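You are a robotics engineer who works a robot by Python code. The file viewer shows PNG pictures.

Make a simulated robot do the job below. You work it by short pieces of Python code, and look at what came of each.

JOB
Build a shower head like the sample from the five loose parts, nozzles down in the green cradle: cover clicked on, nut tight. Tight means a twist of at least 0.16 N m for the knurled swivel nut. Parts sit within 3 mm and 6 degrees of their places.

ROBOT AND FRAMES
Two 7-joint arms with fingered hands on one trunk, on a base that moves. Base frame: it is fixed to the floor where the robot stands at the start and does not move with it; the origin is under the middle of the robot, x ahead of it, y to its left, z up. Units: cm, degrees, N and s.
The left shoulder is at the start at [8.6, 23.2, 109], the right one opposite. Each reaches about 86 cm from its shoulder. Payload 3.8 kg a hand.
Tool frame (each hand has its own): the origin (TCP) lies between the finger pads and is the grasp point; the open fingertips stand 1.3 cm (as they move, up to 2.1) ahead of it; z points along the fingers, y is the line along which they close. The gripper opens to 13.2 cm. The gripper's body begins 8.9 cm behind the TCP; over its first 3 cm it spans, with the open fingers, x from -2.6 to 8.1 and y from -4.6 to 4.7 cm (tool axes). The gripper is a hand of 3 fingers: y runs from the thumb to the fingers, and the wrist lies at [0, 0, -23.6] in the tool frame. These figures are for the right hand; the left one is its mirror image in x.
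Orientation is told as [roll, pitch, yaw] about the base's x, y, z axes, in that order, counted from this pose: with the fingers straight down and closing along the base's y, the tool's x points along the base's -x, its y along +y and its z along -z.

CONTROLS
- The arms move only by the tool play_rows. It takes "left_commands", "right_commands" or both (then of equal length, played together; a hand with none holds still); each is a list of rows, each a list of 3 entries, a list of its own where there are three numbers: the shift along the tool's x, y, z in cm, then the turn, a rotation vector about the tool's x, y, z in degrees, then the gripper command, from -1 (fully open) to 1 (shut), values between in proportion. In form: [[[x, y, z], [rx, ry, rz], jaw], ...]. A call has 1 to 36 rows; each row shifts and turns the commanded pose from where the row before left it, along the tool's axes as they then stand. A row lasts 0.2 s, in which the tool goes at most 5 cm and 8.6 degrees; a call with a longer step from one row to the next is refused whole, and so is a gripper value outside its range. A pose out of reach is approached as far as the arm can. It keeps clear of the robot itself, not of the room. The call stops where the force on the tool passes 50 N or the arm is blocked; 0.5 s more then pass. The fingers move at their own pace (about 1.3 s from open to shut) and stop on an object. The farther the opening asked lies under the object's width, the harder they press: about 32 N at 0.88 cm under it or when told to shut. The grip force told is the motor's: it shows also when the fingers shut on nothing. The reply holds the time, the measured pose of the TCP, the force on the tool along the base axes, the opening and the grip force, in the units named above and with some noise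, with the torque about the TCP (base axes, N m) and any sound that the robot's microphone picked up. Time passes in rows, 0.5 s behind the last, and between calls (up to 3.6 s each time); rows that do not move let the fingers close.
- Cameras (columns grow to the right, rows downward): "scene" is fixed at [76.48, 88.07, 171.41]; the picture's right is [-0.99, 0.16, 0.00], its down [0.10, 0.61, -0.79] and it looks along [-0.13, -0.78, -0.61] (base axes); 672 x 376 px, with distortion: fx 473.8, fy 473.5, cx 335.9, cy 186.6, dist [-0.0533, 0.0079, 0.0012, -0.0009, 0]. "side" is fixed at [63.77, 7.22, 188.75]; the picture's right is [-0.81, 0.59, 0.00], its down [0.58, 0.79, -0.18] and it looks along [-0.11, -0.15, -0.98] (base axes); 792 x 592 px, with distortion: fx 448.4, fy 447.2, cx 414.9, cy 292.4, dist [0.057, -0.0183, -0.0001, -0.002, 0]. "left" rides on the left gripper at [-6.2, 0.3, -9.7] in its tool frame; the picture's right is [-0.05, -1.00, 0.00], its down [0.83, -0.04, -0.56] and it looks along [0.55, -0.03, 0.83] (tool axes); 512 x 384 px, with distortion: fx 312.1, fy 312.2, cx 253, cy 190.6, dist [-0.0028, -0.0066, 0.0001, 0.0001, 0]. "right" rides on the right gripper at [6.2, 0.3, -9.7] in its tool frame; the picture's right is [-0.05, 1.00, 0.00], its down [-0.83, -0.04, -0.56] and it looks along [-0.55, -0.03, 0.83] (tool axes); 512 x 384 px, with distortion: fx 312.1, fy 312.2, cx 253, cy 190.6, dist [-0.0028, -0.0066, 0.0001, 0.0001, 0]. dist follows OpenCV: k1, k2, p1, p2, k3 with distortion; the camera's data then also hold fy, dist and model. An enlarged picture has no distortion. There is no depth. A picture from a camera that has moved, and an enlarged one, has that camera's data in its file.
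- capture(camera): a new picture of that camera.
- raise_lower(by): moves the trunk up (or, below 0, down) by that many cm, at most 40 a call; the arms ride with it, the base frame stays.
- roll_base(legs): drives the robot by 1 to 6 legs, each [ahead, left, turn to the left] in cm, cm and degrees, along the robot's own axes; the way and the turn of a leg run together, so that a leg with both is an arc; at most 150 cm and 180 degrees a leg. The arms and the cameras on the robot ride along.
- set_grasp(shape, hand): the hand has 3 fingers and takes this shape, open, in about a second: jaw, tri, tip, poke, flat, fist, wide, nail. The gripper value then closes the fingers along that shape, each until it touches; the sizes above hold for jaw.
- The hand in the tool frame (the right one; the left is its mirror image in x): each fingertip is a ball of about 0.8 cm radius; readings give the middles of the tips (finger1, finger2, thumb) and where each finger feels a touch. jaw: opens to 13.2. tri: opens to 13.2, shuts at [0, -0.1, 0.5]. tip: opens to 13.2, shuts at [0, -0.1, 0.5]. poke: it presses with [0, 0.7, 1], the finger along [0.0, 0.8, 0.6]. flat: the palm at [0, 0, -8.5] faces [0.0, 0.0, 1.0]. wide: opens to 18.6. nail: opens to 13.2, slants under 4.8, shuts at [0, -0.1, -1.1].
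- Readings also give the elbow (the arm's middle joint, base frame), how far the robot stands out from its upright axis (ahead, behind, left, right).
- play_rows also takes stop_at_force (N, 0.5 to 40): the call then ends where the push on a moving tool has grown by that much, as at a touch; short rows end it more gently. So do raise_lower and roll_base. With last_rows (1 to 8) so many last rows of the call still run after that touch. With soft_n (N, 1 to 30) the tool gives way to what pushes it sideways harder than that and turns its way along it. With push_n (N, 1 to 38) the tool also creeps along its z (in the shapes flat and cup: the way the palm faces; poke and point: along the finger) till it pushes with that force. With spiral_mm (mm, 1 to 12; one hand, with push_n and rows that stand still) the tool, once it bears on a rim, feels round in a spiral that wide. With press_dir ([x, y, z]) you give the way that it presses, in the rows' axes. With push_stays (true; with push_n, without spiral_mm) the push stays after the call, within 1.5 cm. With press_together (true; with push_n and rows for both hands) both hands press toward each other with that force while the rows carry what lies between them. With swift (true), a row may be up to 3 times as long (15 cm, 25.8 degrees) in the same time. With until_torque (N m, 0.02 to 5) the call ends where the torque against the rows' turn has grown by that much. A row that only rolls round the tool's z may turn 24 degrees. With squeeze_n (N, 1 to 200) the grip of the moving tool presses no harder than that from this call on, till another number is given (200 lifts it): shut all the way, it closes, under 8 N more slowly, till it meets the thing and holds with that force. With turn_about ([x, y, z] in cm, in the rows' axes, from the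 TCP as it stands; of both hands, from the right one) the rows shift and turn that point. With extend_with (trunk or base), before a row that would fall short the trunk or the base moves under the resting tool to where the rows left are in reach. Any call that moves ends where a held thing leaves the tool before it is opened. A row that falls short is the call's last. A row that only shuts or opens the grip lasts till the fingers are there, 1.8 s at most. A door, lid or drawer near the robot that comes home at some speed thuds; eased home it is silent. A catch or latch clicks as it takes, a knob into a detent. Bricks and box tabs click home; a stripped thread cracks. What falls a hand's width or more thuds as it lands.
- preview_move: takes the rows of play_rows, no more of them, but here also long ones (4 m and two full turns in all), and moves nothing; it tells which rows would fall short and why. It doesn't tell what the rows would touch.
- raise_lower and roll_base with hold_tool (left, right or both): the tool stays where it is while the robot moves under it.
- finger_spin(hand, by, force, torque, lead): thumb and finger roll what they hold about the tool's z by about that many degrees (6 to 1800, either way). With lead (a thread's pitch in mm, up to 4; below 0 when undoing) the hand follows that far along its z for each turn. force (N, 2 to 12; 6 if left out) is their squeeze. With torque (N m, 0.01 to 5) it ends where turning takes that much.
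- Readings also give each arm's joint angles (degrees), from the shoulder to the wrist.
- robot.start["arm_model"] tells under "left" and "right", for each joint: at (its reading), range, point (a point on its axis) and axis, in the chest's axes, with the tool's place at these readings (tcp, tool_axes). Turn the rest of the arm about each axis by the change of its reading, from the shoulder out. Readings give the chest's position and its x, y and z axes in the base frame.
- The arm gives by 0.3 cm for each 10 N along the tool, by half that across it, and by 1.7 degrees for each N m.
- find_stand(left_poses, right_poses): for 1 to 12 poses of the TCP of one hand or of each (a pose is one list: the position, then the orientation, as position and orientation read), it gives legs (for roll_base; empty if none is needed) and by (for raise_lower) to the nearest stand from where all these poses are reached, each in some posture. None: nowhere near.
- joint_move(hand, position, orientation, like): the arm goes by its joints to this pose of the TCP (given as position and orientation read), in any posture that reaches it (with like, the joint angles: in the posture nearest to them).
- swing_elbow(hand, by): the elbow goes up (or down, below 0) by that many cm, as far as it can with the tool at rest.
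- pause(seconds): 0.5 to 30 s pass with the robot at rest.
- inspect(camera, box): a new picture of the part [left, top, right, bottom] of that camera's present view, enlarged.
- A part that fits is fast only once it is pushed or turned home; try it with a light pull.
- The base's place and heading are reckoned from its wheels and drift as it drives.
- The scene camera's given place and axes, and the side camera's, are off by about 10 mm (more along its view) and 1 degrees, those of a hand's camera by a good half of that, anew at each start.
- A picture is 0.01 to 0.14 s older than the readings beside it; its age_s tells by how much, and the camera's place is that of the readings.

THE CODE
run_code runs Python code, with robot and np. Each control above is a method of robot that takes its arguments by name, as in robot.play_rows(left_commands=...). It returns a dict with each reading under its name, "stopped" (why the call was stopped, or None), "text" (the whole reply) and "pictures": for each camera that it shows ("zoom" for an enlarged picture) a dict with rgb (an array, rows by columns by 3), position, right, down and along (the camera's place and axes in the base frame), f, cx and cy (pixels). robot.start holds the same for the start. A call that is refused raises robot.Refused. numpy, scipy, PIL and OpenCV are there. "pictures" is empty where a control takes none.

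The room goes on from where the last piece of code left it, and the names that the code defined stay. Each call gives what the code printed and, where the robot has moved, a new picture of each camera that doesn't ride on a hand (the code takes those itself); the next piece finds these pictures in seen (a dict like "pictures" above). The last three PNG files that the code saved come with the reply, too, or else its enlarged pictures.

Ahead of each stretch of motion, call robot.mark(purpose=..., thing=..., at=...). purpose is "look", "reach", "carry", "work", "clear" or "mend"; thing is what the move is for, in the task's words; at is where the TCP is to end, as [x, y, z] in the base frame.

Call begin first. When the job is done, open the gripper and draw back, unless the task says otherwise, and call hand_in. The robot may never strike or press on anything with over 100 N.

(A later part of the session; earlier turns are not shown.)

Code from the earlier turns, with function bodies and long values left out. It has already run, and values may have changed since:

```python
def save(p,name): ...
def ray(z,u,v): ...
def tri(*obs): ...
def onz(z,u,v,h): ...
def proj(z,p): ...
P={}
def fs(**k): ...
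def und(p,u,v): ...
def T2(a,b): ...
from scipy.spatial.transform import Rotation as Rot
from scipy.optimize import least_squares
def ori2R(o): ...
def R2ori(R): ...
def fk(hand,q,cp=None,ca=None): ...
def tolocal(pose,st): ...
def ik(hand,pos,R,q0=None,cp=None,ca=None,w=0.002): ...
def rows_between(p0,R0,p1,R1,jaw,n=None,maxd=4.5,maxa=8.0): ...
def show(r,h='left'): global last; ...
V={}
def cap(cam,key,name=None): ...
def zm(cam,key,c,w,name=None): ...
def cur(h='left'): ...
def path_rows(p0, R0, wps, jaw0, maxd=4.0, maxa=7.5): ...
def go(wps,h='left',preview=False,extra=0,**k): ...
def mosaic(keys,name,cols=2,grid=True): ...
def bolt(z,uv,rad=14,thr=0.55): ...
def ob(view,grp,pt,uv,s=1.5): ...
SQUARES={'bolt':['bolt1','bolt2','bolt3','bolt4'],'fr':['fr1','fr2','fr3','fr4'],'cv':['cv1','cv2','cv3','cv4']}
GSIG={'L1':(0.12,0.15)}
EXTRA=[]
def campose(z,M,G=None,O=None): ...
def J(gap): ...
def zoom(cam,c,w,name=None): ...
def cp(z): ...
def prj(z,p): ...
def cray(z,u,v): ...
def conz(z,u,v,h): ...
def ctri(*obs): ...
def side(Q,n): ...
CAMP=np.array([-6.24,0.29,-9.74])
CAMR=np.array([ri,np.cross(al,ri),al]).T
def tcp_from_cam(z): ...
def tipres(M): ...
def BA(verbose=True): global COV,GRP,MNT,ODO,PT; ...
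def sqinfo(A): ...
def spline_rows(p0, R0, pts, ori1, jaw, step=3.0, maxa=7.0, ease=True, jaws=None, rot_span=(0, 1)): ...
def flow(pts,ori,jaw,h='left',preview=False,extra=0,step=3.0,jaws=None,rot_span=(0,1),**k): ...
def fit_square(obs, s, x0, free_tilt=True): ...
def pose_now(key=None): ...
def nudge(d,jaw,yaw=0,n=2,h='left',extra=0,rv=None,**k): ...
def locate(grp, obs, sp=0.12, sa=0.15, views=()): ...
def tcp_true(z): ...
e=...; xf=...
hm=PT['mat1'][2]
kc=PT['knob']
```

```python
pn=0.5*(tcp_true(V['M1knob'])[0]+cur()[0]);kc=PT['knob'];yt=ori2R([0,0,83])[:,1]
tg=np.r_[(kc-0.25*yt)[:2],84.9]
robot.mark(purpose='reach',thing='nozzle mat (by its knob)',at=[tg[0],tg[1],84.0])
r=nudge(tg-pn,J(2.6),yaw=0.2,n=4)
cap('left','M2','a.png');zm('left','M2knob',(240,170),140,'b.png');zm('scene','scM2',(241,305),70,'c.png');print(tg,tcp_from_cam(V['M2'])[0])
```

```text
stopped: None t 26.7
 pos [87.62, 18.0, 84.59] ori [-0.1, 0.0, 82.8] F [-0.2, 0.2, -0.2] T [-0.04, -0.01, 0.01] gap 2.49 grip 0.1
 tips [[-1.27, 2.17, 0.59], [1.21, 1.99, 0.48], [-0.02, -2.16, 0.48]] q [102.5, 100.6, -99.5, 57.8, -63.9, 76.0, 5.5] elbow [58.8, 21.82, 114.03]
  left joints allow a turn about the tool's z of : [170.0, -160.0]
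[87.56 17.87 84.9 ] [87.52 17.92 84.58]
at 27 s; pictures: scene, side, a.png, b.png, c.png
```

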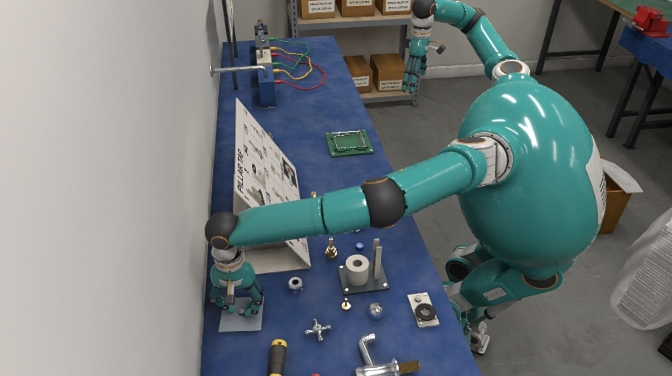

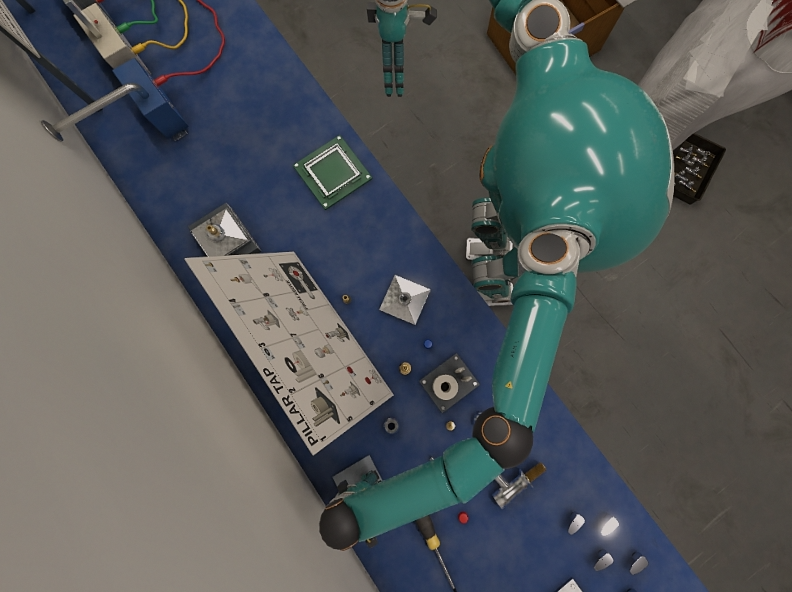

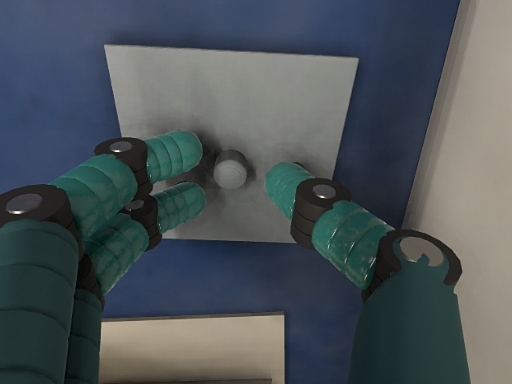

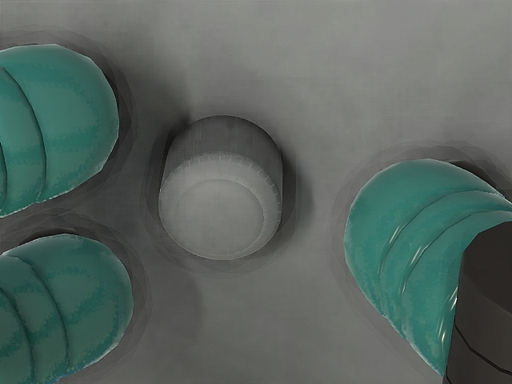

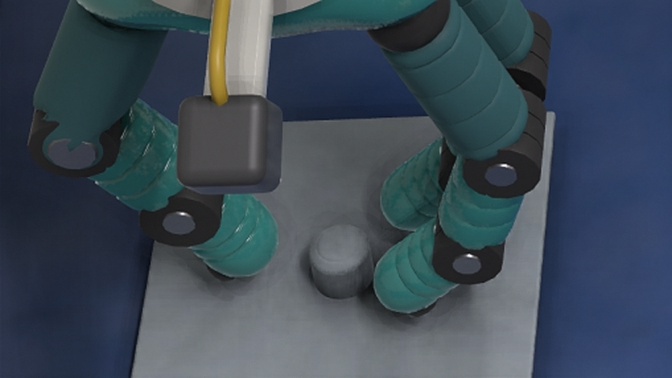

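```python
zm('left','M2a',(125,60),85);zm('left','M2b',(340,70),85);mosaic(['M2a','M2b'],'a.png')
def tool_ray(z,u,v):
    M=MNT['left'];o=CAMP+CAMR@M[:3];R=CAMR@Rot.from_rotvec(np.radians(M[3:])).as_matrix()
    d=R@np.array([(u-z['cx'])/z['f'],(v-z['cy'])/z['f'],1]);return o,d/np.linalg.norm(d)
def tool_onz(z,u,v,h):
    o,d=tool_ray(z,u,v);return o+d*(h-o[2])/d[2]
def tool_prj(z,p):
    M=MNT['left'];o=CAMP+CAMR@M[:3];R=CAMR@Rot.from_rotvec(np.radians(M[3:])).as_matrix()
    q=R.T@(np.array(p)-o);return np.array([z['cx']+z['f']*q[0]/q[2],z['cy']+z['f']*q[1]/q[2]])
for h in [0.6,0.8,1.0]: print(h,tool_onz(V['M2knob'],218,215,h))
for k in ['mat2','mat3']: print(prj(V['M2a' if k=='mat2' else 'M2b'],PT[k]))
print(prj(V['M2knob'],PT['knob']))
```

```text
0.6 [-0.04  0.22  0.6 ]
0.8 [0.09 0.23 0.8 ]
1.0 [0.21 0.24 1.  ]
[125.    86.12]
[376.34 104.02]
[219.95 211.97]
at 27 s; pictures: a.png
```

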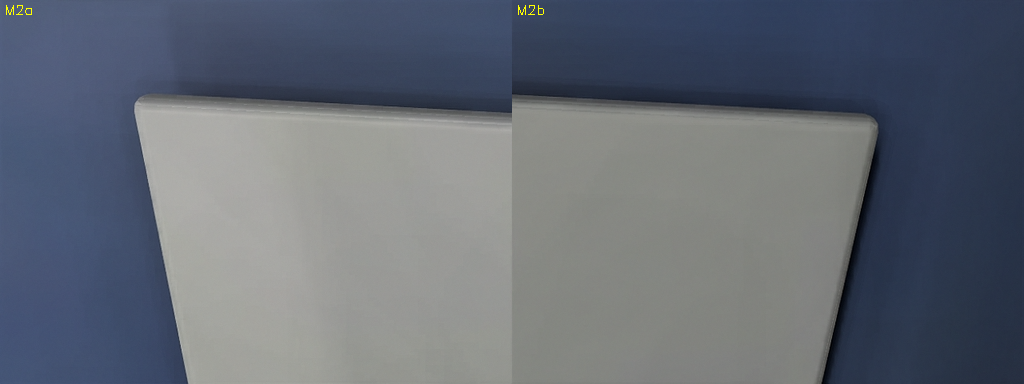

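```python
r=nudge([-0.01,-0.10,-0.95],J(2.6),n=6,stop_at_force=2)
```

```text
stopped: stopped in row 6 (left hand): the force on the tool changed by as much as was asked; the commanded pose now lies on the row's line, as far along as the tool got t 28.3
 pos [87.51, 17.85, 84.0] ori [-0.1, 0.0, 82.8] F [0.4, 0.0, 1.1] T [0.0, 0.03, 0.01] gap 2.57 grip 0.2
 tips [[-1.19, 2.07, 0.54], [1.16, 2.14, 0.49], [-0.03, -2.14, 0.42]] q [101.9, 100.6, -99.5, 58.5, -63.7, 75.2, 5.9] elbow [58.42, 21.4, 114.0]
  left joints allow a turn about the tool's z of : [180.0, -160.0]
  stopped in row 6 (left hand) : the force on the tool changed by as much as was asked; the commanded pose now lies on the row's line, as far along as the tool got
at 28 s; pictures: scene, side
```

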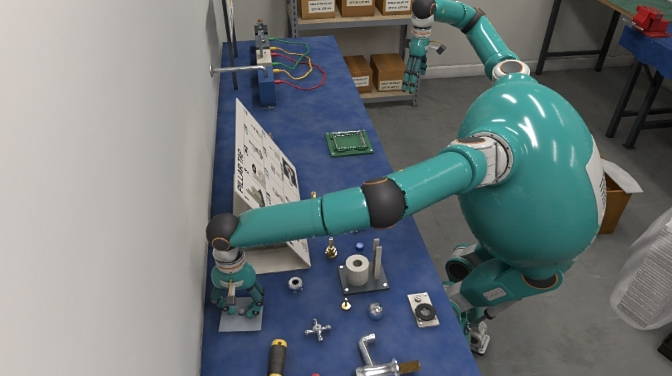

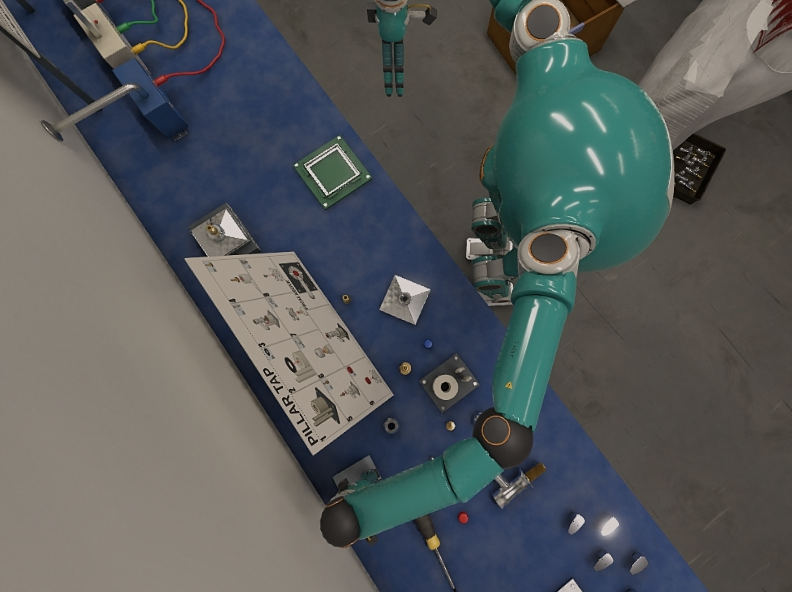

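```python
r=robot.play_rows(left_commands=[[[0,0,-0.05],[0,0,0],J(2.6)],[[0,0,0],[0,0,0],1]],squeeze_n=6);show(r)
cap('left','M3','a.png');zm('left','M3knob',(240,170),140,'b.png');zm('scene','scM3',(241,305),70,'c.png');
```

```text
stopped: None t 29.7
 pos [87.61, 17.97, 84.07] ori [-0.1, 0.0, 82.8] F [0.2, -0.2, 0.6] T [-0.04, 0.02, -0.01] gap 0.36 grip 6.2
 tips [[-1.19, 0.89, 0.47], [1.2, 0.8, 0.58], [0.06, -1.27, 0.46]] q [101.8, 100.5, -99.5, 58.1, -63.7, 75.3, 5.7] elbow [58.67, 21.76, 113.71]
  left_touch : [[-0.55, 0.4, 0.45], [0.6, 0.53, 0.44], [-0.03, -0.6, 0.54]]
  left joints allow a turn about the tool's z of : [180.0, -160.0]
at 30 s; pictures: scene, side, a.png, b.png, c.png
```

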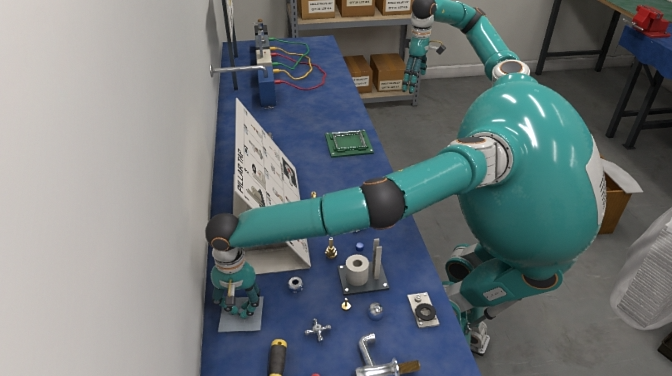

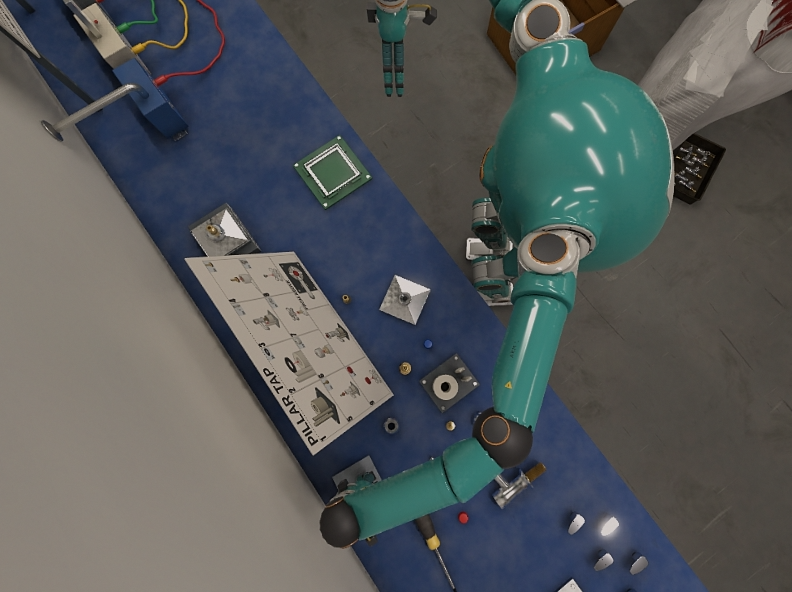

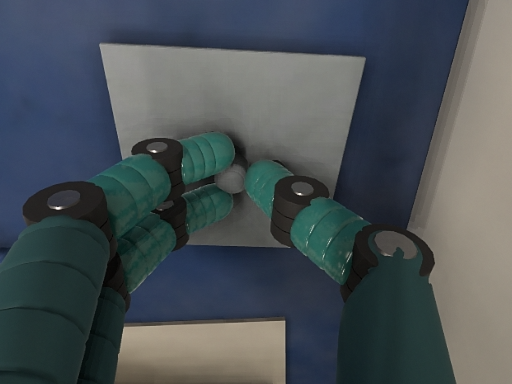

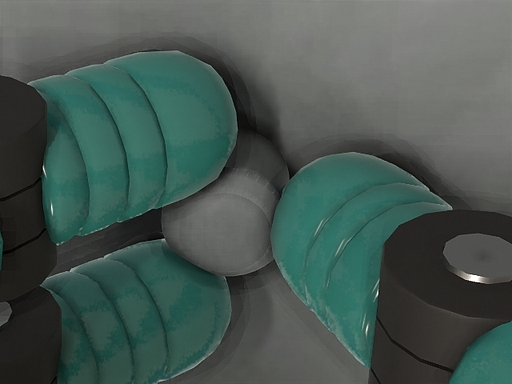

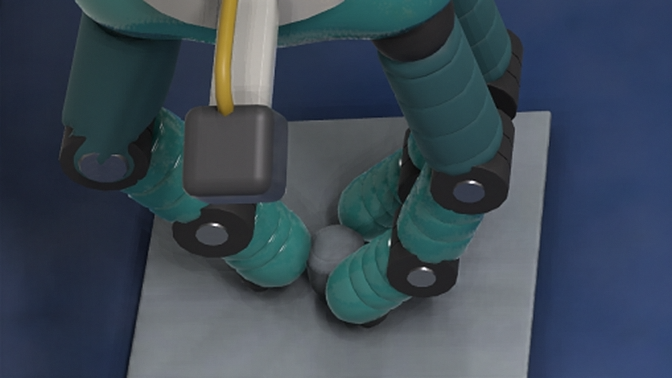

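```python
robot.mark(purpose='carry',thing='nozzle mat to the frame in the cradle',at=[50.45,-46.8,87.3])
r=robot.play_rows(left_commands=[[[0,0,-0.5],[0,0,0],1],[[0,0,-0.8],[0,0,0],1],[[0,0,-0.9],[0,0,0],1],[[0,0,-0.9],[0,0,0],1]]);show(r)
cap('left','M4','a.png');zm('scene','scM4',(241,300),90,'b.png');
r=flow([[85.5,19,90.5],[78,19.5,95.5],[66,11,99],[60,-10,98.5],[53,-38,92.5],[50.45,-46.7,87.3]],[0,0,-0.4],1,step=3.4,rot_span=(0.2,0.92),preview=True)
```

```text
stopped: None t 31.0
 pos [87.72, 18.0, 87.11] ori [-0.1, 0.1, 82.8] F [0.0, 0.6, 0.1] T [0.01, 0.03, 0.02] gap 0.37 grip 5.9
 tips [[-1.16, 0.9, 0.44], [1.21, 0.9, 0.52], [0.02, -1.2, 0.37]] q [104.8, 101.5, -97.2, 57.2, -66.4, 80.2, 5.9] elbow [58.37, 22.1, 114.76]
  left_touch : [[-0.59, 0.53, 0.47], [0.54, 0.48, 0.5], [-0.01, -0.55, 0.52]]
  left joints allow a turn about the tool's z of : [180.0, -160.0]
27 rows: every row is in reach
at 31 s; pictures: scene, side, a.png, b.png
```

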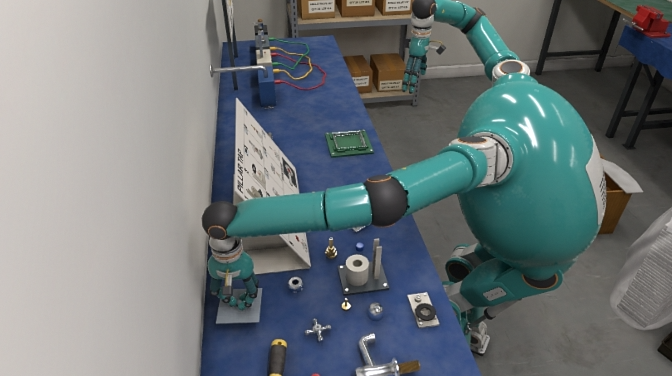

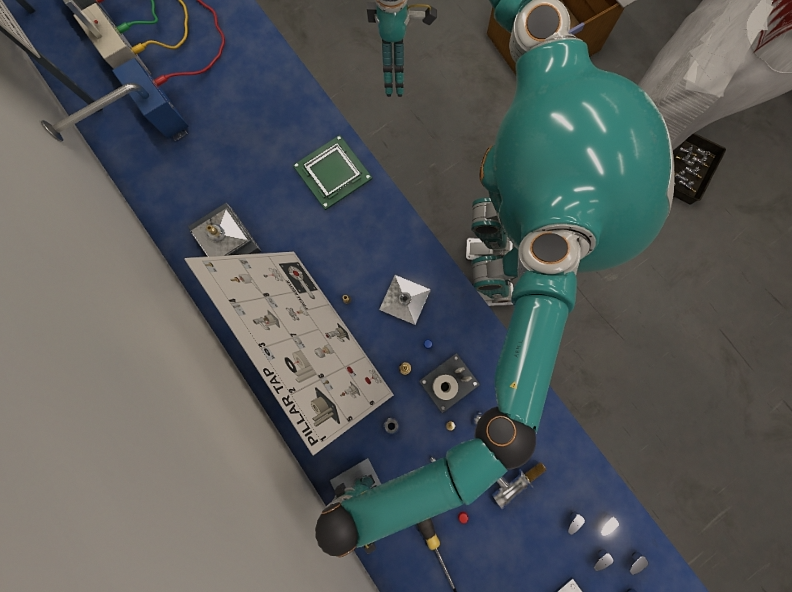

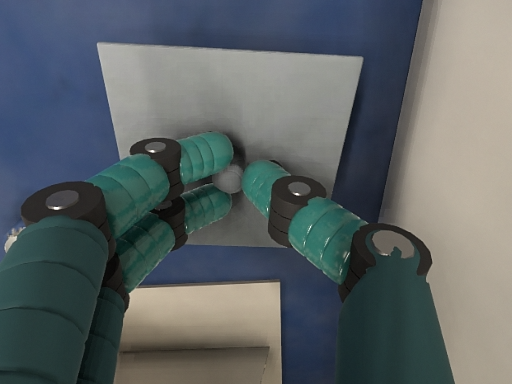

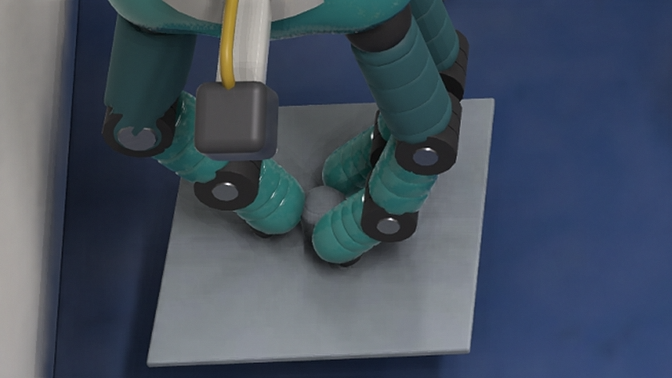

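```python
r=flow([[85.5,19,90.5],[78,19.5,95.5],[66,11,99],[60,-10,98.5],[53,-38,92.5],[50.45,-46.7,87.3]],[0,0,-0.4],1,step=3.2,rot_span=(0.2,0.92),extra=1)
cap('left','M5','a.png')
zm('left','M5a',(110,45),110);zm('left','M5b',(375,45),130);zm('left','M5c',(200,235),110);zm('left','M5d',(310,235),110)
mosaic(['M5a','M5b','M5c','M5d'],'b.png');zm('scene','scM5',(349,137),70,'c.png');
```

```text
30 rows: every row is in reach
stopped: None t 37.4
 pos [50.52, -46.93, 87.43] ori [0.2, -0.2, -0.5] F [0.5, -0.5, -0.3] T [0.02, -0.01, -0.05] gap 0.38 grip 5.9
 tips [[-1.16, 0.9, 0.44], [1.21, 0.9, 0.52], [0.0, -1.14, 0.43]] q [120.8, 26.2, -79.6, 69.6, -83.4, 88.2, 15.8] elbow [56.08, -17.53, 111.64]
  left_touch : [[-0.61, 0.55, 0.49], [0.64, 0.5, 0.5], [-0.01, -0.5, 0.44]]
  left joints allow a turn about the tool's z of : [180.0, -160.0]
at 37 s; pictures: scene, side, a.png, b.png, c.png
```

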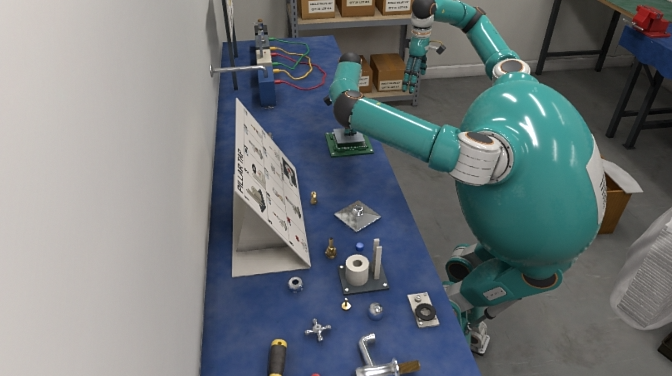

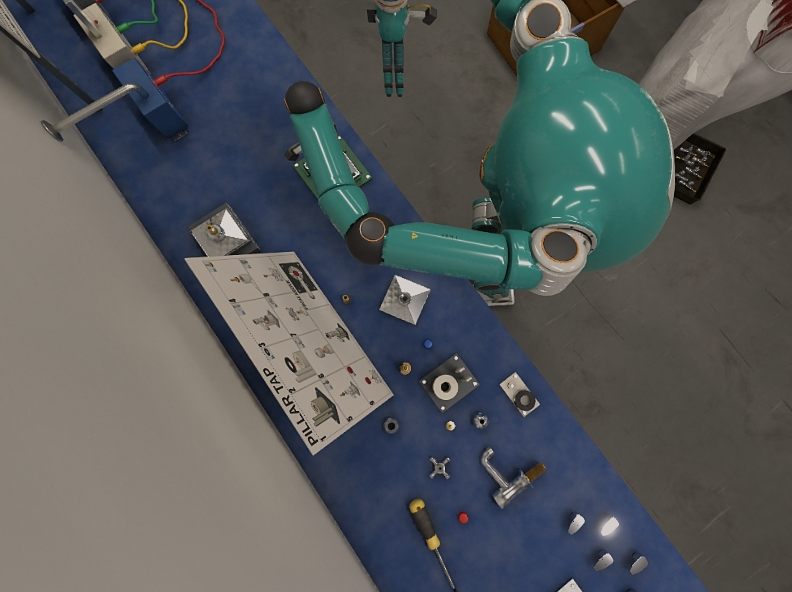

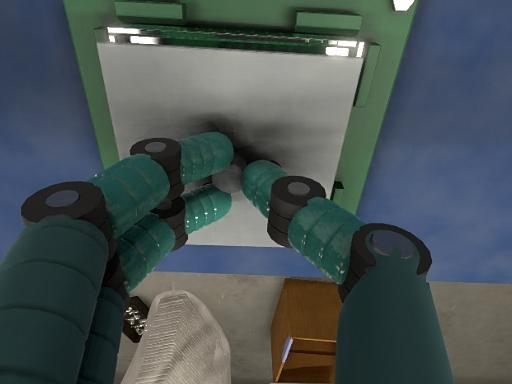

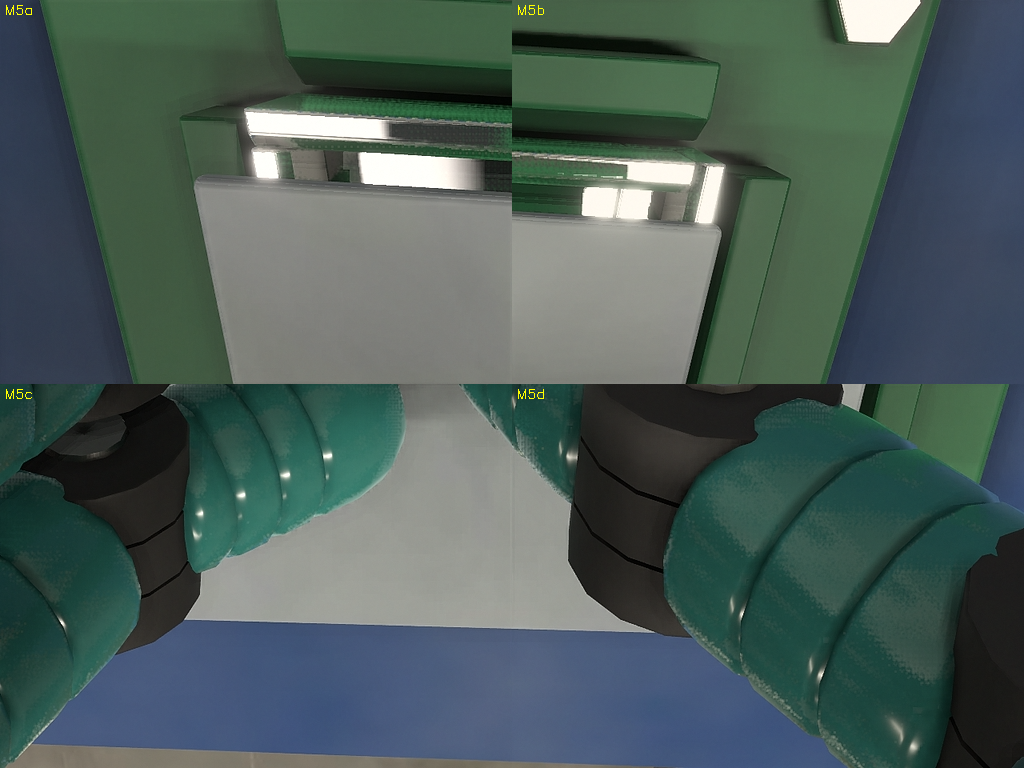

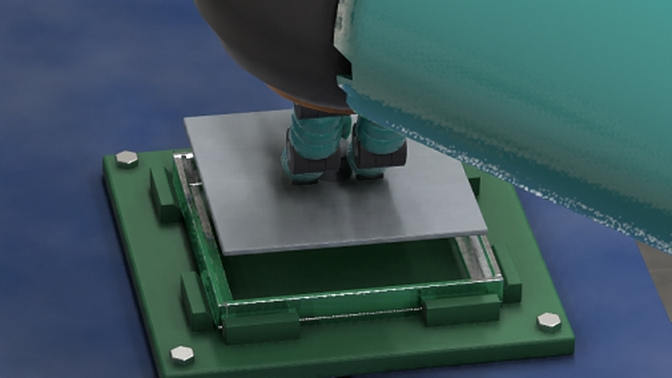

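```python
for k in ['L10a','L10b']: V[k]['grp']='L10'
xf,e=fit_square([('L10a',0,(40,87)),('L10b',1,(272,153)),('L10d',2,(239,334)),('L10c',3,(243,323))],9.88,[50.5,-46.5,84.0,0,0,0],free_tilt=False);print('frame',xf,e)
def corners(x,s):
    return x[:3]+(np.array([[1,1,0],[1,-1,0],[-1,-1,0],[-1,1,0]])*s/2)@Rot.from_euler('xyz',x[3:],degrees=True).as_matrix().T
FC=corners(xf,9.88)
locate('M5',[('M5a',FC[0],(244,109),1.5),('M5b',FC[1],(212,166),1.5)],views=['M5c','M5d','M5'])
def fit_sq2(cobs,eobs,s,x0,tilt_w=0.01,zprior=None):
    # cobs: (view, corner, uv); eobs: (view, (corner i, corner j), uv)
    def f(x):
        C=corners(x[:6],x[6] if s is None else s);r=[]
        for k,i,uv in cobs: r+=list(prj(V[k],C[i])-uv)
        for k,(i,j),uv in eobs:
            a,b=prj(V[k],C[i]),prj(V[k],C[j]);d=(b-a)/np.linalg.norm(b-a);q=np.array(uv)-a;r.append(d[0]*q[1]-d[1]*q[0])
        r+=list(x[3:5]*tilt_w)
        if zprior is not None: r.append((x[2]-zprior[0])/zprior[1])
        return np.array(r)
    r=least_squares(f,x0);return r.x,r.fun
pt,Rt=tcp_true(V['M5a']);print('tcp',pt,R2ori(Rt))
co=[('M5a',0,(193,180)),('M5b',1,(209,229))];eo=[('M5c',(2,3),(195,236)),('M5c',(2,3),(500,243)),('M5d',(2,3),(140,248)),('M5a',(0,3),(231,380)),('M5b',(1,2),(181,380))]
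for s in [9.05,9.1,9.15]:
    xm,e=fit_sq2(co,eo,s,[50.5,-46.8,86,0,0,0]);print(s,xm,e.round(1),'off',xf[:3]-xm[:3],'tool',Rt.T@(xm[:3]-pt))
print('scene frame',[conz(V['scM5'],*uv,xf[2])[:2]-FC[i][:2] for i,uv in [(1,(173,154)),(0,(220,302)),(3,(504,278))]])
for h in [85.95,86.05]: print('scene mat',h,[conz(V['scM5'],*uv,h)[:2]-corners(xm,9.1)[i][:2] for i,uv in [(1,(183,117)),(0,(219,251)),(3,(487,230))]])
```

```text
frame [ 50.41 -46.79  84.17   0.     0.    -0.58] [-0.82  1.08  1.34 -0.17 -0.54  0.1   0.23 -1.18  0.07  0.17]
M5 [-0.01  0.08  0.04  0.01 -0.    0.03] res [-0.08  0.06  0.01 -0.04]
tcp [ 50.51 -46.95  87.42] [ 0.19 -0.16 -0.45]
9.05 [ 50.58 -46.71  86.06   1.41  -0.31  -0.95] [-1.1  0.4  4.   0.4 -0.2  0.9 -0.1  1.5 -4.7  0.  -0. ] off [-0.17 -0.08 -1.9 ] tool [-0.06  0.23  1.36]
9.1 [ 50.54 -46.71  86.     1.41  -0.31  -0.95] [-1.1  0.4  4.   0.4 -0.2  0.9 -0.1  1.5 -4.7  0.  -0. ] off [-0.13 -0.08 -1.83] tool [-0.02  0.24  1.43]
9.15 [ 50.5  -46.7   85.94   1.41  -0.31  -0.95] [-1.1  0.4  4.   0.4 -0.2  0.9 -0.1  1.5 -4.7  0.  -0. ] off [-0.1  -0.08 -1.77] tool [0.02 0.24 1.49]
scene frame [array([-0.05,  0.16]), array([-0.17, -0.02]), array([-0.19,  0.11])]
scene mat 85.95 [array([-0.03,  0.16]), array([ 0.05, -0.13]), array([-0.13,  0.01])]
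scene mat 86.05 [array([-0.  ,  0.32]), array([0.08, 0.02]), array([-0.09,  0.17])]
at 37 s; pictures: none, as the robot has not moved
```

```python
robot.mark(purpose='carry',thing='nozzle mat into the frame',at=[50.38,-47.03,84.85])
r=nudge([-0.13,-0.08,-1.3],1,yaw=0.35,n=3)
cap('left','M6','a.png')
zm('left','M6a',(110,45),110);zm('left','M6b',(375,45),130)
mosaic(['M6a','M6b'],'b.png');zm('scene','scM6',(349,137),70,'c.png');
```

```text
stopped: None t 38.5
 pos [50.32, -46.83, 86.09] ori [0.1, -0.2, 0.1] F [-0.6, 0.6, -0.5] T [0.02, -0.01, -0.01] gap 0.38 grip 5.8
 tips [[-1.16, 0.9, 0.44], [1.21, 0.9, 0.52], [0.0, -1.14, 0.43]] q [119.8, 26.0, -80.2, 70.2, -84.2, 87.1, 16.8] elbow [55.98, -17.57, 111.07]
  left_touch : [[-0.56, 0.52, 0.54], [0.6, 0.48, 0.49], [-0.02, -0.49, 0.52]]
  left joints allow a turn about the tool's z of : [180.0, -160.0]
at 38 s; pictures: scene, side, a.png, b.png, c.png
```

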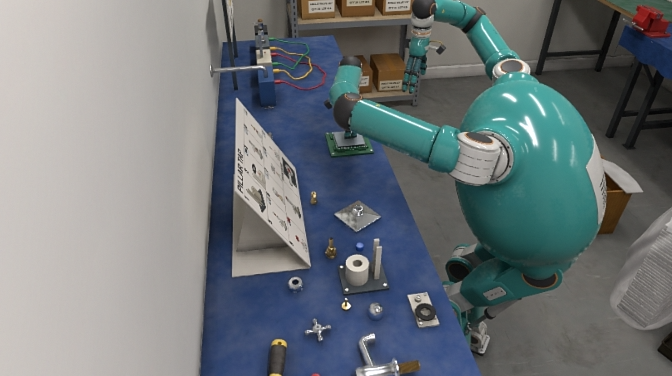

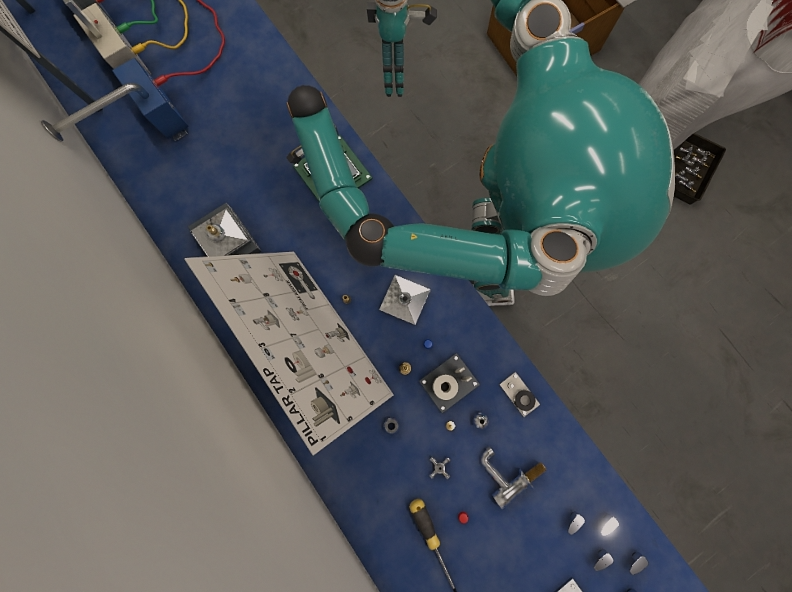

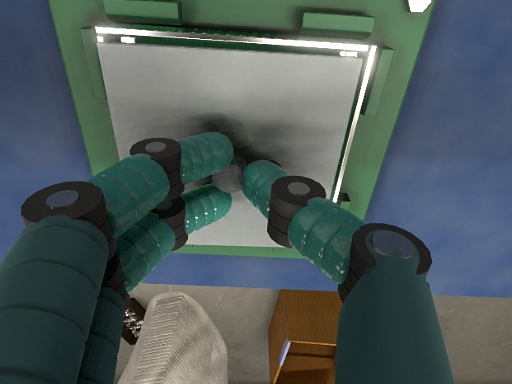

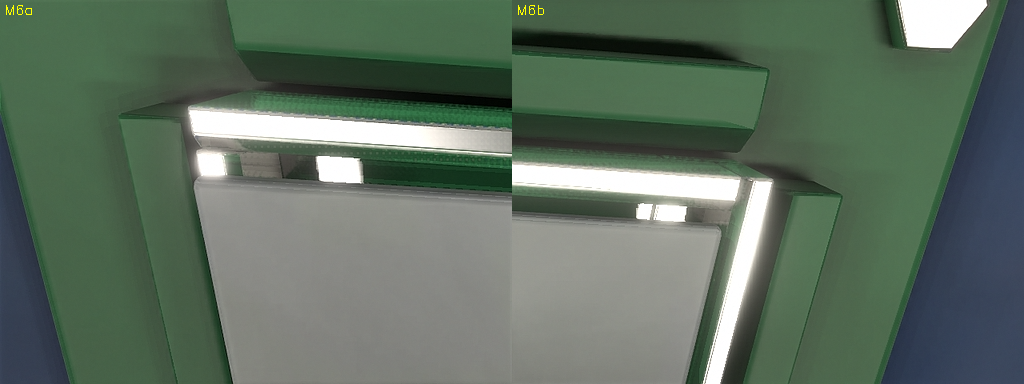

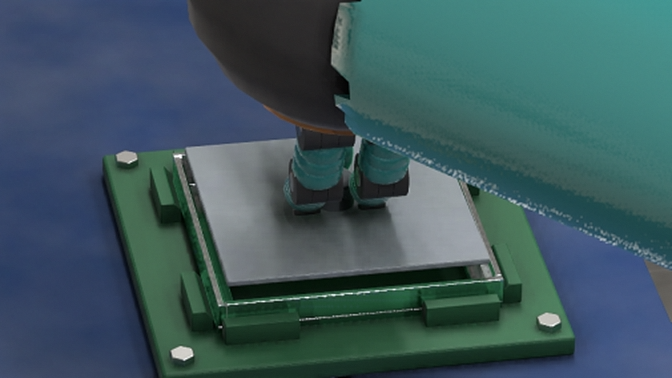

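```python
xm,e=fit_sq2(co,eo,9.1,[50.5,-46.8,86,0,0,0]);pt,Rt=tcp_true(V['M5a']);mat_in=Rt.T@(xm[:3]-pt);matR=Rt.T@Rot.from_euler('xyz',xm[3:],degrees=True).as_matrix()
locate('M6',[('M6a',FC[0],(188,109),1.5),('M6b',FC[1],(260,181),1.5)],views=['M6'])
pt,Rt=tcp_true(V['M6a']);print(pt,R2ori(Rt));c=pt+Rt@mat_in;print('mat',c,Rot.from_matrix(Rt@matR).as_euler('xyz',degrees=True),'off',xf[:3]-c)
```

```text
M6 [ 0.21 -0.09  0.17  0.   -0.03  0.06] res [-0.16  0.13  0.3  -0.24]
[ 50.42 -46.91  86.21] [ 0.16 -0.29 -0.02]
mat [ 50.44 -46.67  84.78] [ 1.38 -0.44 -0.51] off [-0.04 -0.12 -0.62]
at 38 s; pictures: none, as the robot has not moved
```

```python
p,R=cur()
rows=rows_between(p,R,p+np.array([-0.02,-0.15,-0.3]),R,1,n=1)+rows_between(p,R,p+np.array([0,0,-1.5]),R,1,n=7)
r=robot.play_rows(left_commands=rows,stop_at_force=2.5);show(r)
cap('left','M7','a.png')
zm('left','M7a',(110,45),110);zm('left','M7b',(375,45),130)
mosaic(['M7a','M7b'],'b.png');zm('scene','scM7',(349,137),70,'c.png');
```

```text
stopped: stopped in row 8 (left hand): the force on the tool changed by as much as was asked; the commanded pose now lies on the row's line, as far along as the tool got t 40.6
 pos [50.21, -47.07, 84.79] ori [0.1, -0.2, 0.0] F [0.4, -1.1, 0.5] T [-0.04, -0.01, 0.01] gap 0.39 grip 6.3
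 tips [[-1.15, 0.82, 0.56], [1.21, 0.9, 0.52], [0.0, -1.14, 0.43]] q [118.8, 25.2, -80.7, 69.5, -84.9, 86.0, 16.6] elbow [55.68, -17.85, 110.29]
  left_touch : [[-0.63, 0.48, 0.46], [0.69, 0.47, 0.53], [0.02, -0.57, 0.52]]
  left joints allow a turn about the tool's z of : [180.0, -160.0]
  stopped in row 8 (left hand) : the force on the tool changed by as much as was asked; the commanded pose now lies on the row's line, as far along as the tool got
at 41 s; pictures: scene, side, a.png, b.png, c.png
```

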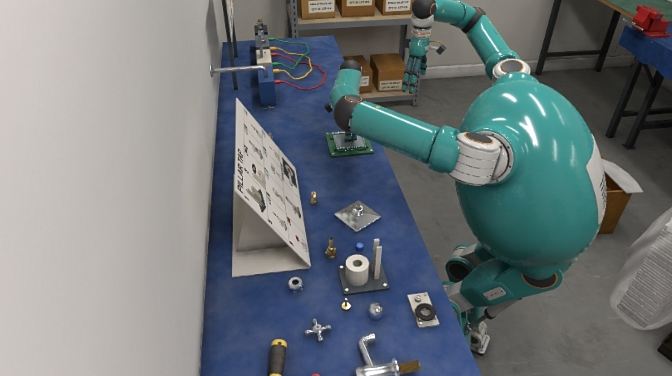

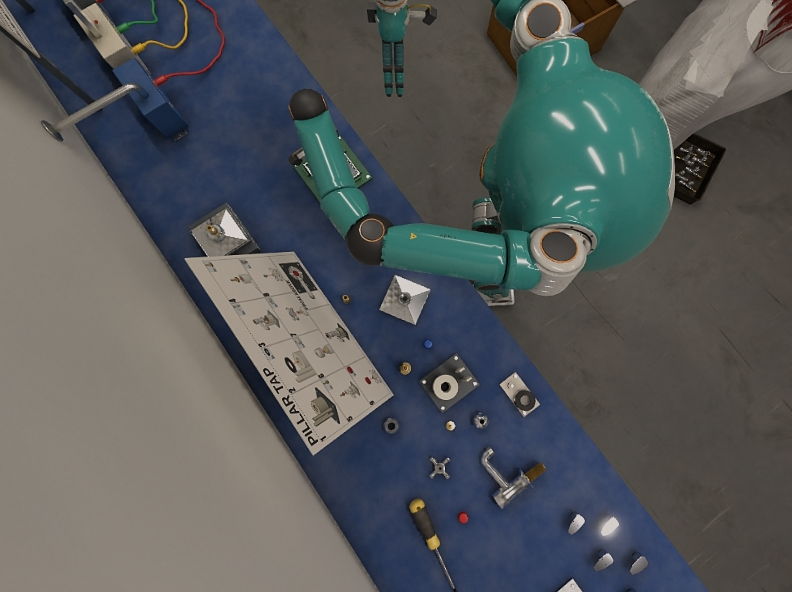

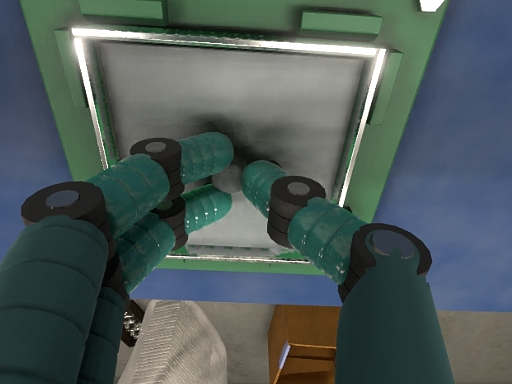

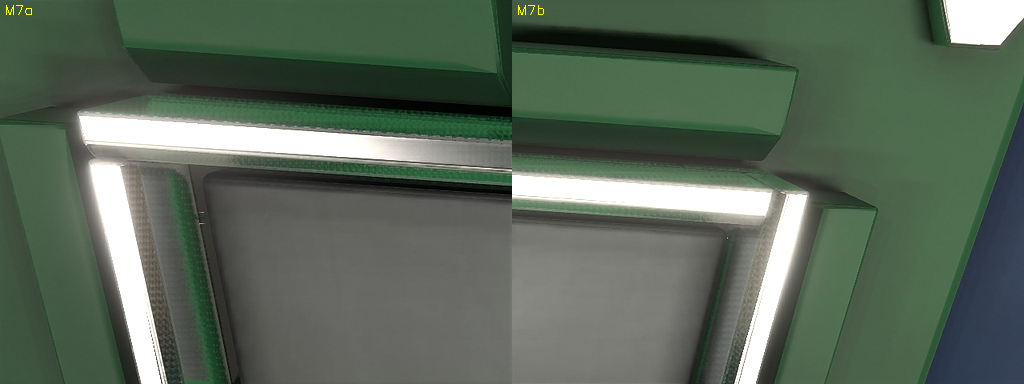

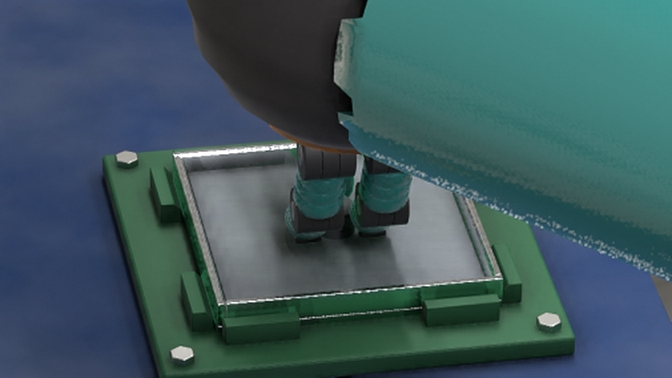

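```python
robot.mark(purpose='clear',thing='nozzle mat in the frame',at=[50.3,-47,87.5])
rows=[[[0,0,0],[0,0,0],J(2.6)],[[0,0,-0.3],[0,0,0],J(2.6)],[[0,0,-1.0],[0,0,0],J(2.6)],[[0,0,-1.6],[0,0,0],J(3.2)]]
r=robot.play_rows(left_commands=rows);show(r)
cap('left','M8','a.png')
zm('left','M8a',(125,35),110);zm('left','M8b',(365,45),130);zm('left','M8c',(235,205),130)
mosaic(['M8a','M8b','M8c'],'b.png')
robot.mark(purpose='reach',thing='cover (by its neck)',at=[55.1,-9.8,90])
r=flow([[51,-42,91],[53.5,-22,92.5],[55.1,-9.8,90]],[0,0,30.5],J(5),step=3.2,jaws=([0,0.5,1],[J(3.2),J(5),J(5)]),rot_span=(0.05,0.9))
cap('left','C1','c.png');
```

```text
stopped: None t 42.7
 pos [50.18, -47.07, 87.6] ori [0.0, -0.2, 0.1] F [-0.1, -0.8, -0.8] T [-0.01, 0.02, -0.01] gap 3.23 grip 0.0
 tips [[-1.25, 2.36, 0.43], [1.15, 2.37, 0.53], [0.04, -2.45, 0.36]] q [121.1, 25.9, -79.3, 69.3, -83.3, 88.5, 16.5] elbow [55.69, -17.8, 112.01]
  left joints allow a turn about the tool's z of : [180.0, -160.0]
13 rows: every row is in reach
stopped: None t 45.7
 pos [55.33, -9.57, 90.14] ori [0.0, -0.1, 30.3] F [-0.2, -0.1, -0.2] T [-0.01, 0.0, 0.01] gap 4.95 grip 0.1
 tips [[-1.2, 3.35, 0.48], [1.17, 3.25, 0.46], [0.0, -3.4, 0.39]] q [108.3, 97.4, -72.4, 138.7, -76.6, 83.9, 43.7] elbow [59.28, 19.82, 116.47]
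  left joints allow a turn about the tool's z of : [210.0, -130.0]
at 46 s; pictures: scene, side, a.png, b.png, c.png
```

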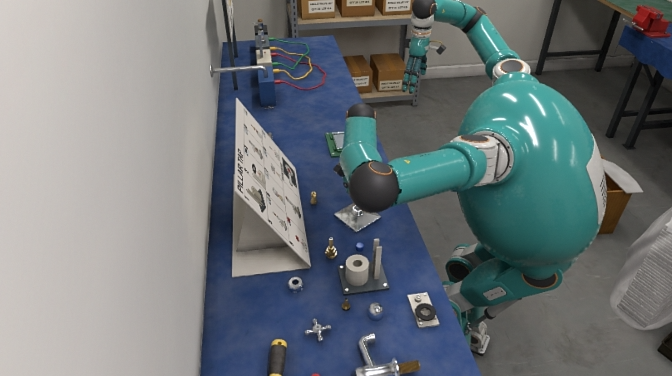

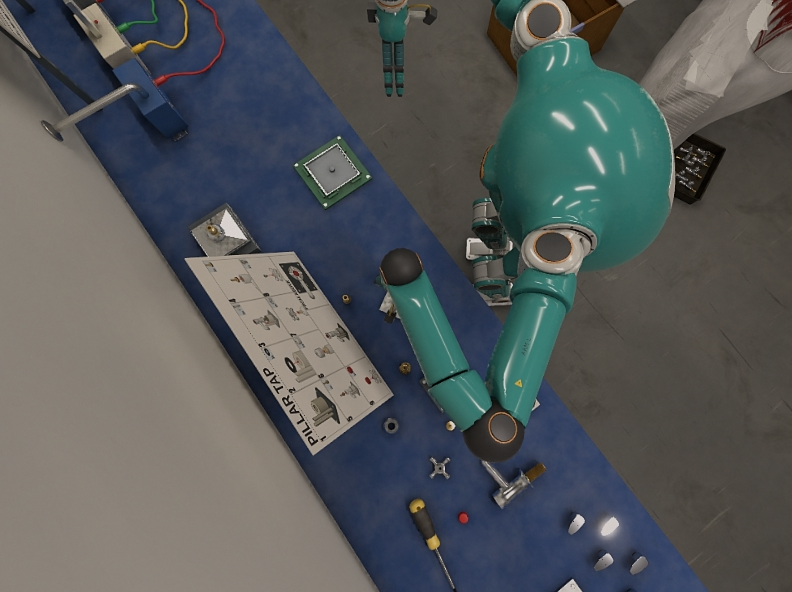

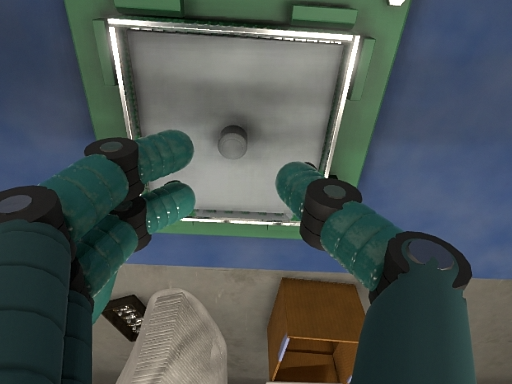

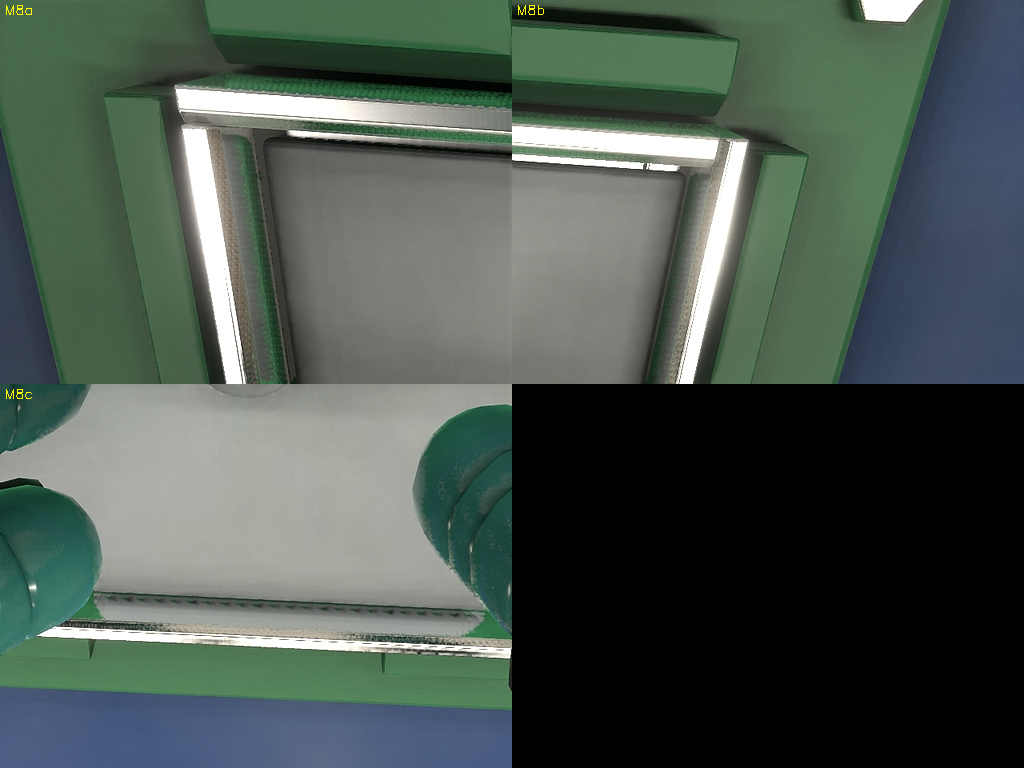

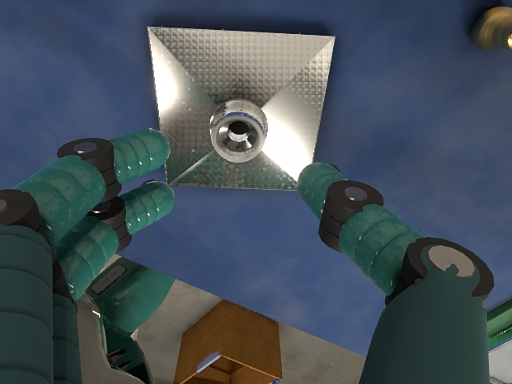

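```python
zm('left','C1cov',(241,110),230,'a.png')
zm('left','C1neck',(238,131),85,'b.png')
zm('side','siM',(333,172),90,'c.png')
for k in SQUARES['cv']: print(k,prj(V['C1cov'],PT[k]))
print(prj(V['C1neck'],PT['cvtop']))
```

```text
cv1 [405.77 373.76]
cv2 [ 91.26 362.03]
cv3 [45.75  6.74]
cv4 [466.67  28.61]
[254.69 246.93]
at 46 s; pictures: a.png, b.png, c.png
```

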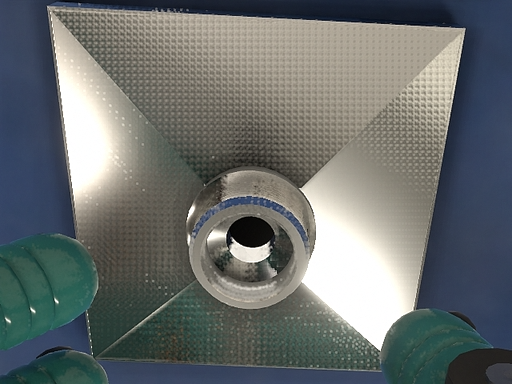

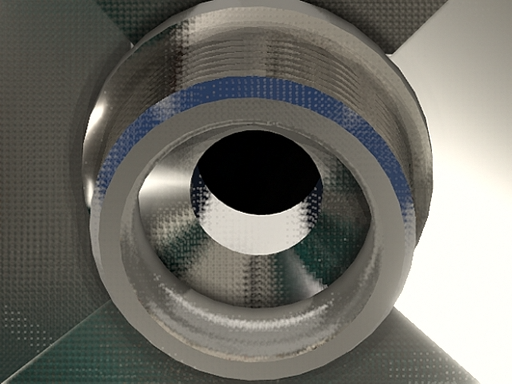

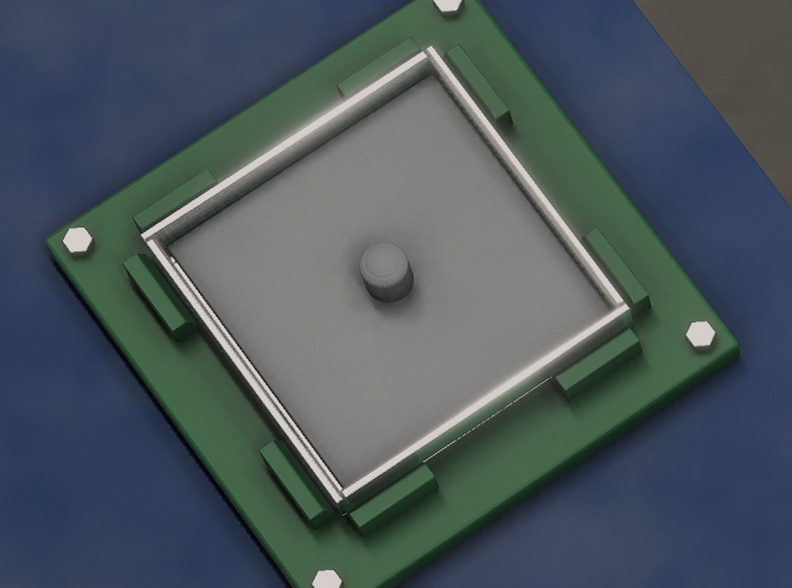

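```python
for k,uv in {'cv3':(48,9),'cv4':(465,28),'cv2':(94,358)}.items(): ob('C1cov','C1',k,uv,1.2)
ob('C1neck','C1','cvtop',(252,239),2.5);GSIG['C1']=(0.08,0.12)
BA(False);ct=PT['cvtop'];print(ct,MNT['left'],GRP['C1'],PT['stemtop'],PT['nuttop'])
print('top ring',conz(V['C1neck'],99,239,ct[2])-ct,conz(V['C1neck'],405,239,ct[2])-ct,'inner',conz(V['C1neck'],122,239,ct[2])-ct)
for h in [0.1,0.15,0.2,0.25]: print(h,np.linalg.norm((conz(V['C1neck'],255,76,ct[2]-h)-ct)[:2]),np.linalg.norm((conz(V['C1neck'],89,215,ct[2]-h)-ct)[:2]))
for h in [0.8,1.0,1.2,1.4]: print('thread base',h,np.linalg.norm((conz(V['C1neck'],258,10,ct[2]-h)-ct)[:2]),'collar',np.linalg.norm((conz(V['C1neck'],82,160,ct[2]-h)-ct)[:2]),'hole',[np.linalg.norm((conz(V['C1neck'],*uv,ct[2]-h)-ct)[:2]).round(2) for uv in [(256,255),(191,195),(256,130)]],'cone',[np.linalg.norm((conz(V['C1neck'],*uv,ct[2]-h)-ct)[:2]).round(2) for uv in [(255,309),(139,205)]])
print(tcp_true(V['C1neck'])[0])
```

```text
bolt centre [ 50.36 -46.82  83.12] side 12.763 yaw -0.52
fr centre [ 52.92 -28.01  83.36] side 9.912 yaw 22.6
cv centre [55.07 -9.71 83.  ] side 9.244 yaw 30.58
g centre [ 46.3  -22.82  83.4 ] side 9.857 yaw 13.53
mat centre [87.32 17.92 82.64] side 9.148 yaw -6.94
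[55.06 -9.71 85.47] [ 0.65 -0.1  -0.41 -0.31  0.15  0.13] [ 0.01  0.    0.11  0.02  0.04 -0.03] [ 66.13 -17.87  85.88] [74.53 11.8  83.87]
top ring [-0.71  1.1   0.  ] [ 0.71 -1.08  0.  ] inner [-0.61  0.94  0.  ]
0.1 1.3980860633756398 1.409405525177473
0.15 1.3801031838274063 1.413912501281591
0.2 1.3621226129967092 1.4187840129867948
0.25 1.344144443534452 1.4240163191060808
thread base 0.8 1.715110442842663 collar 1.570154265805752 hole [np.float64(0.52), np.float64(0.59), np.float64(0.66)] cone [np.float64(1.06), np.float64(1.05)]
thread base 1.0 1.6505474718916737 collar 1.5804902337686217 hole [np.float64(0.61), np.float64(0.6), np.float64(0.59)] cone [np.float64(1.16), np.float64(1.08)]
thread base 1.2 1.5860155380919685 collar 1.5954555912050445 hole [np.float64(0.7), np.float64(0.63), np.float64(0.51)] cone [np.float64(1.26), np.float64(1.11)]
thread base 1.4 1.5215185905704278 collar 1.6149216426304824 hole [np.float64(0.8), np.float64(0.66), np.float64(0.43)] cone [np.float64(1.36), np.float64(1.15)]
[55.21 -9.65 90.12]
at 46 s; pictures: none, as the robot has not moved
```

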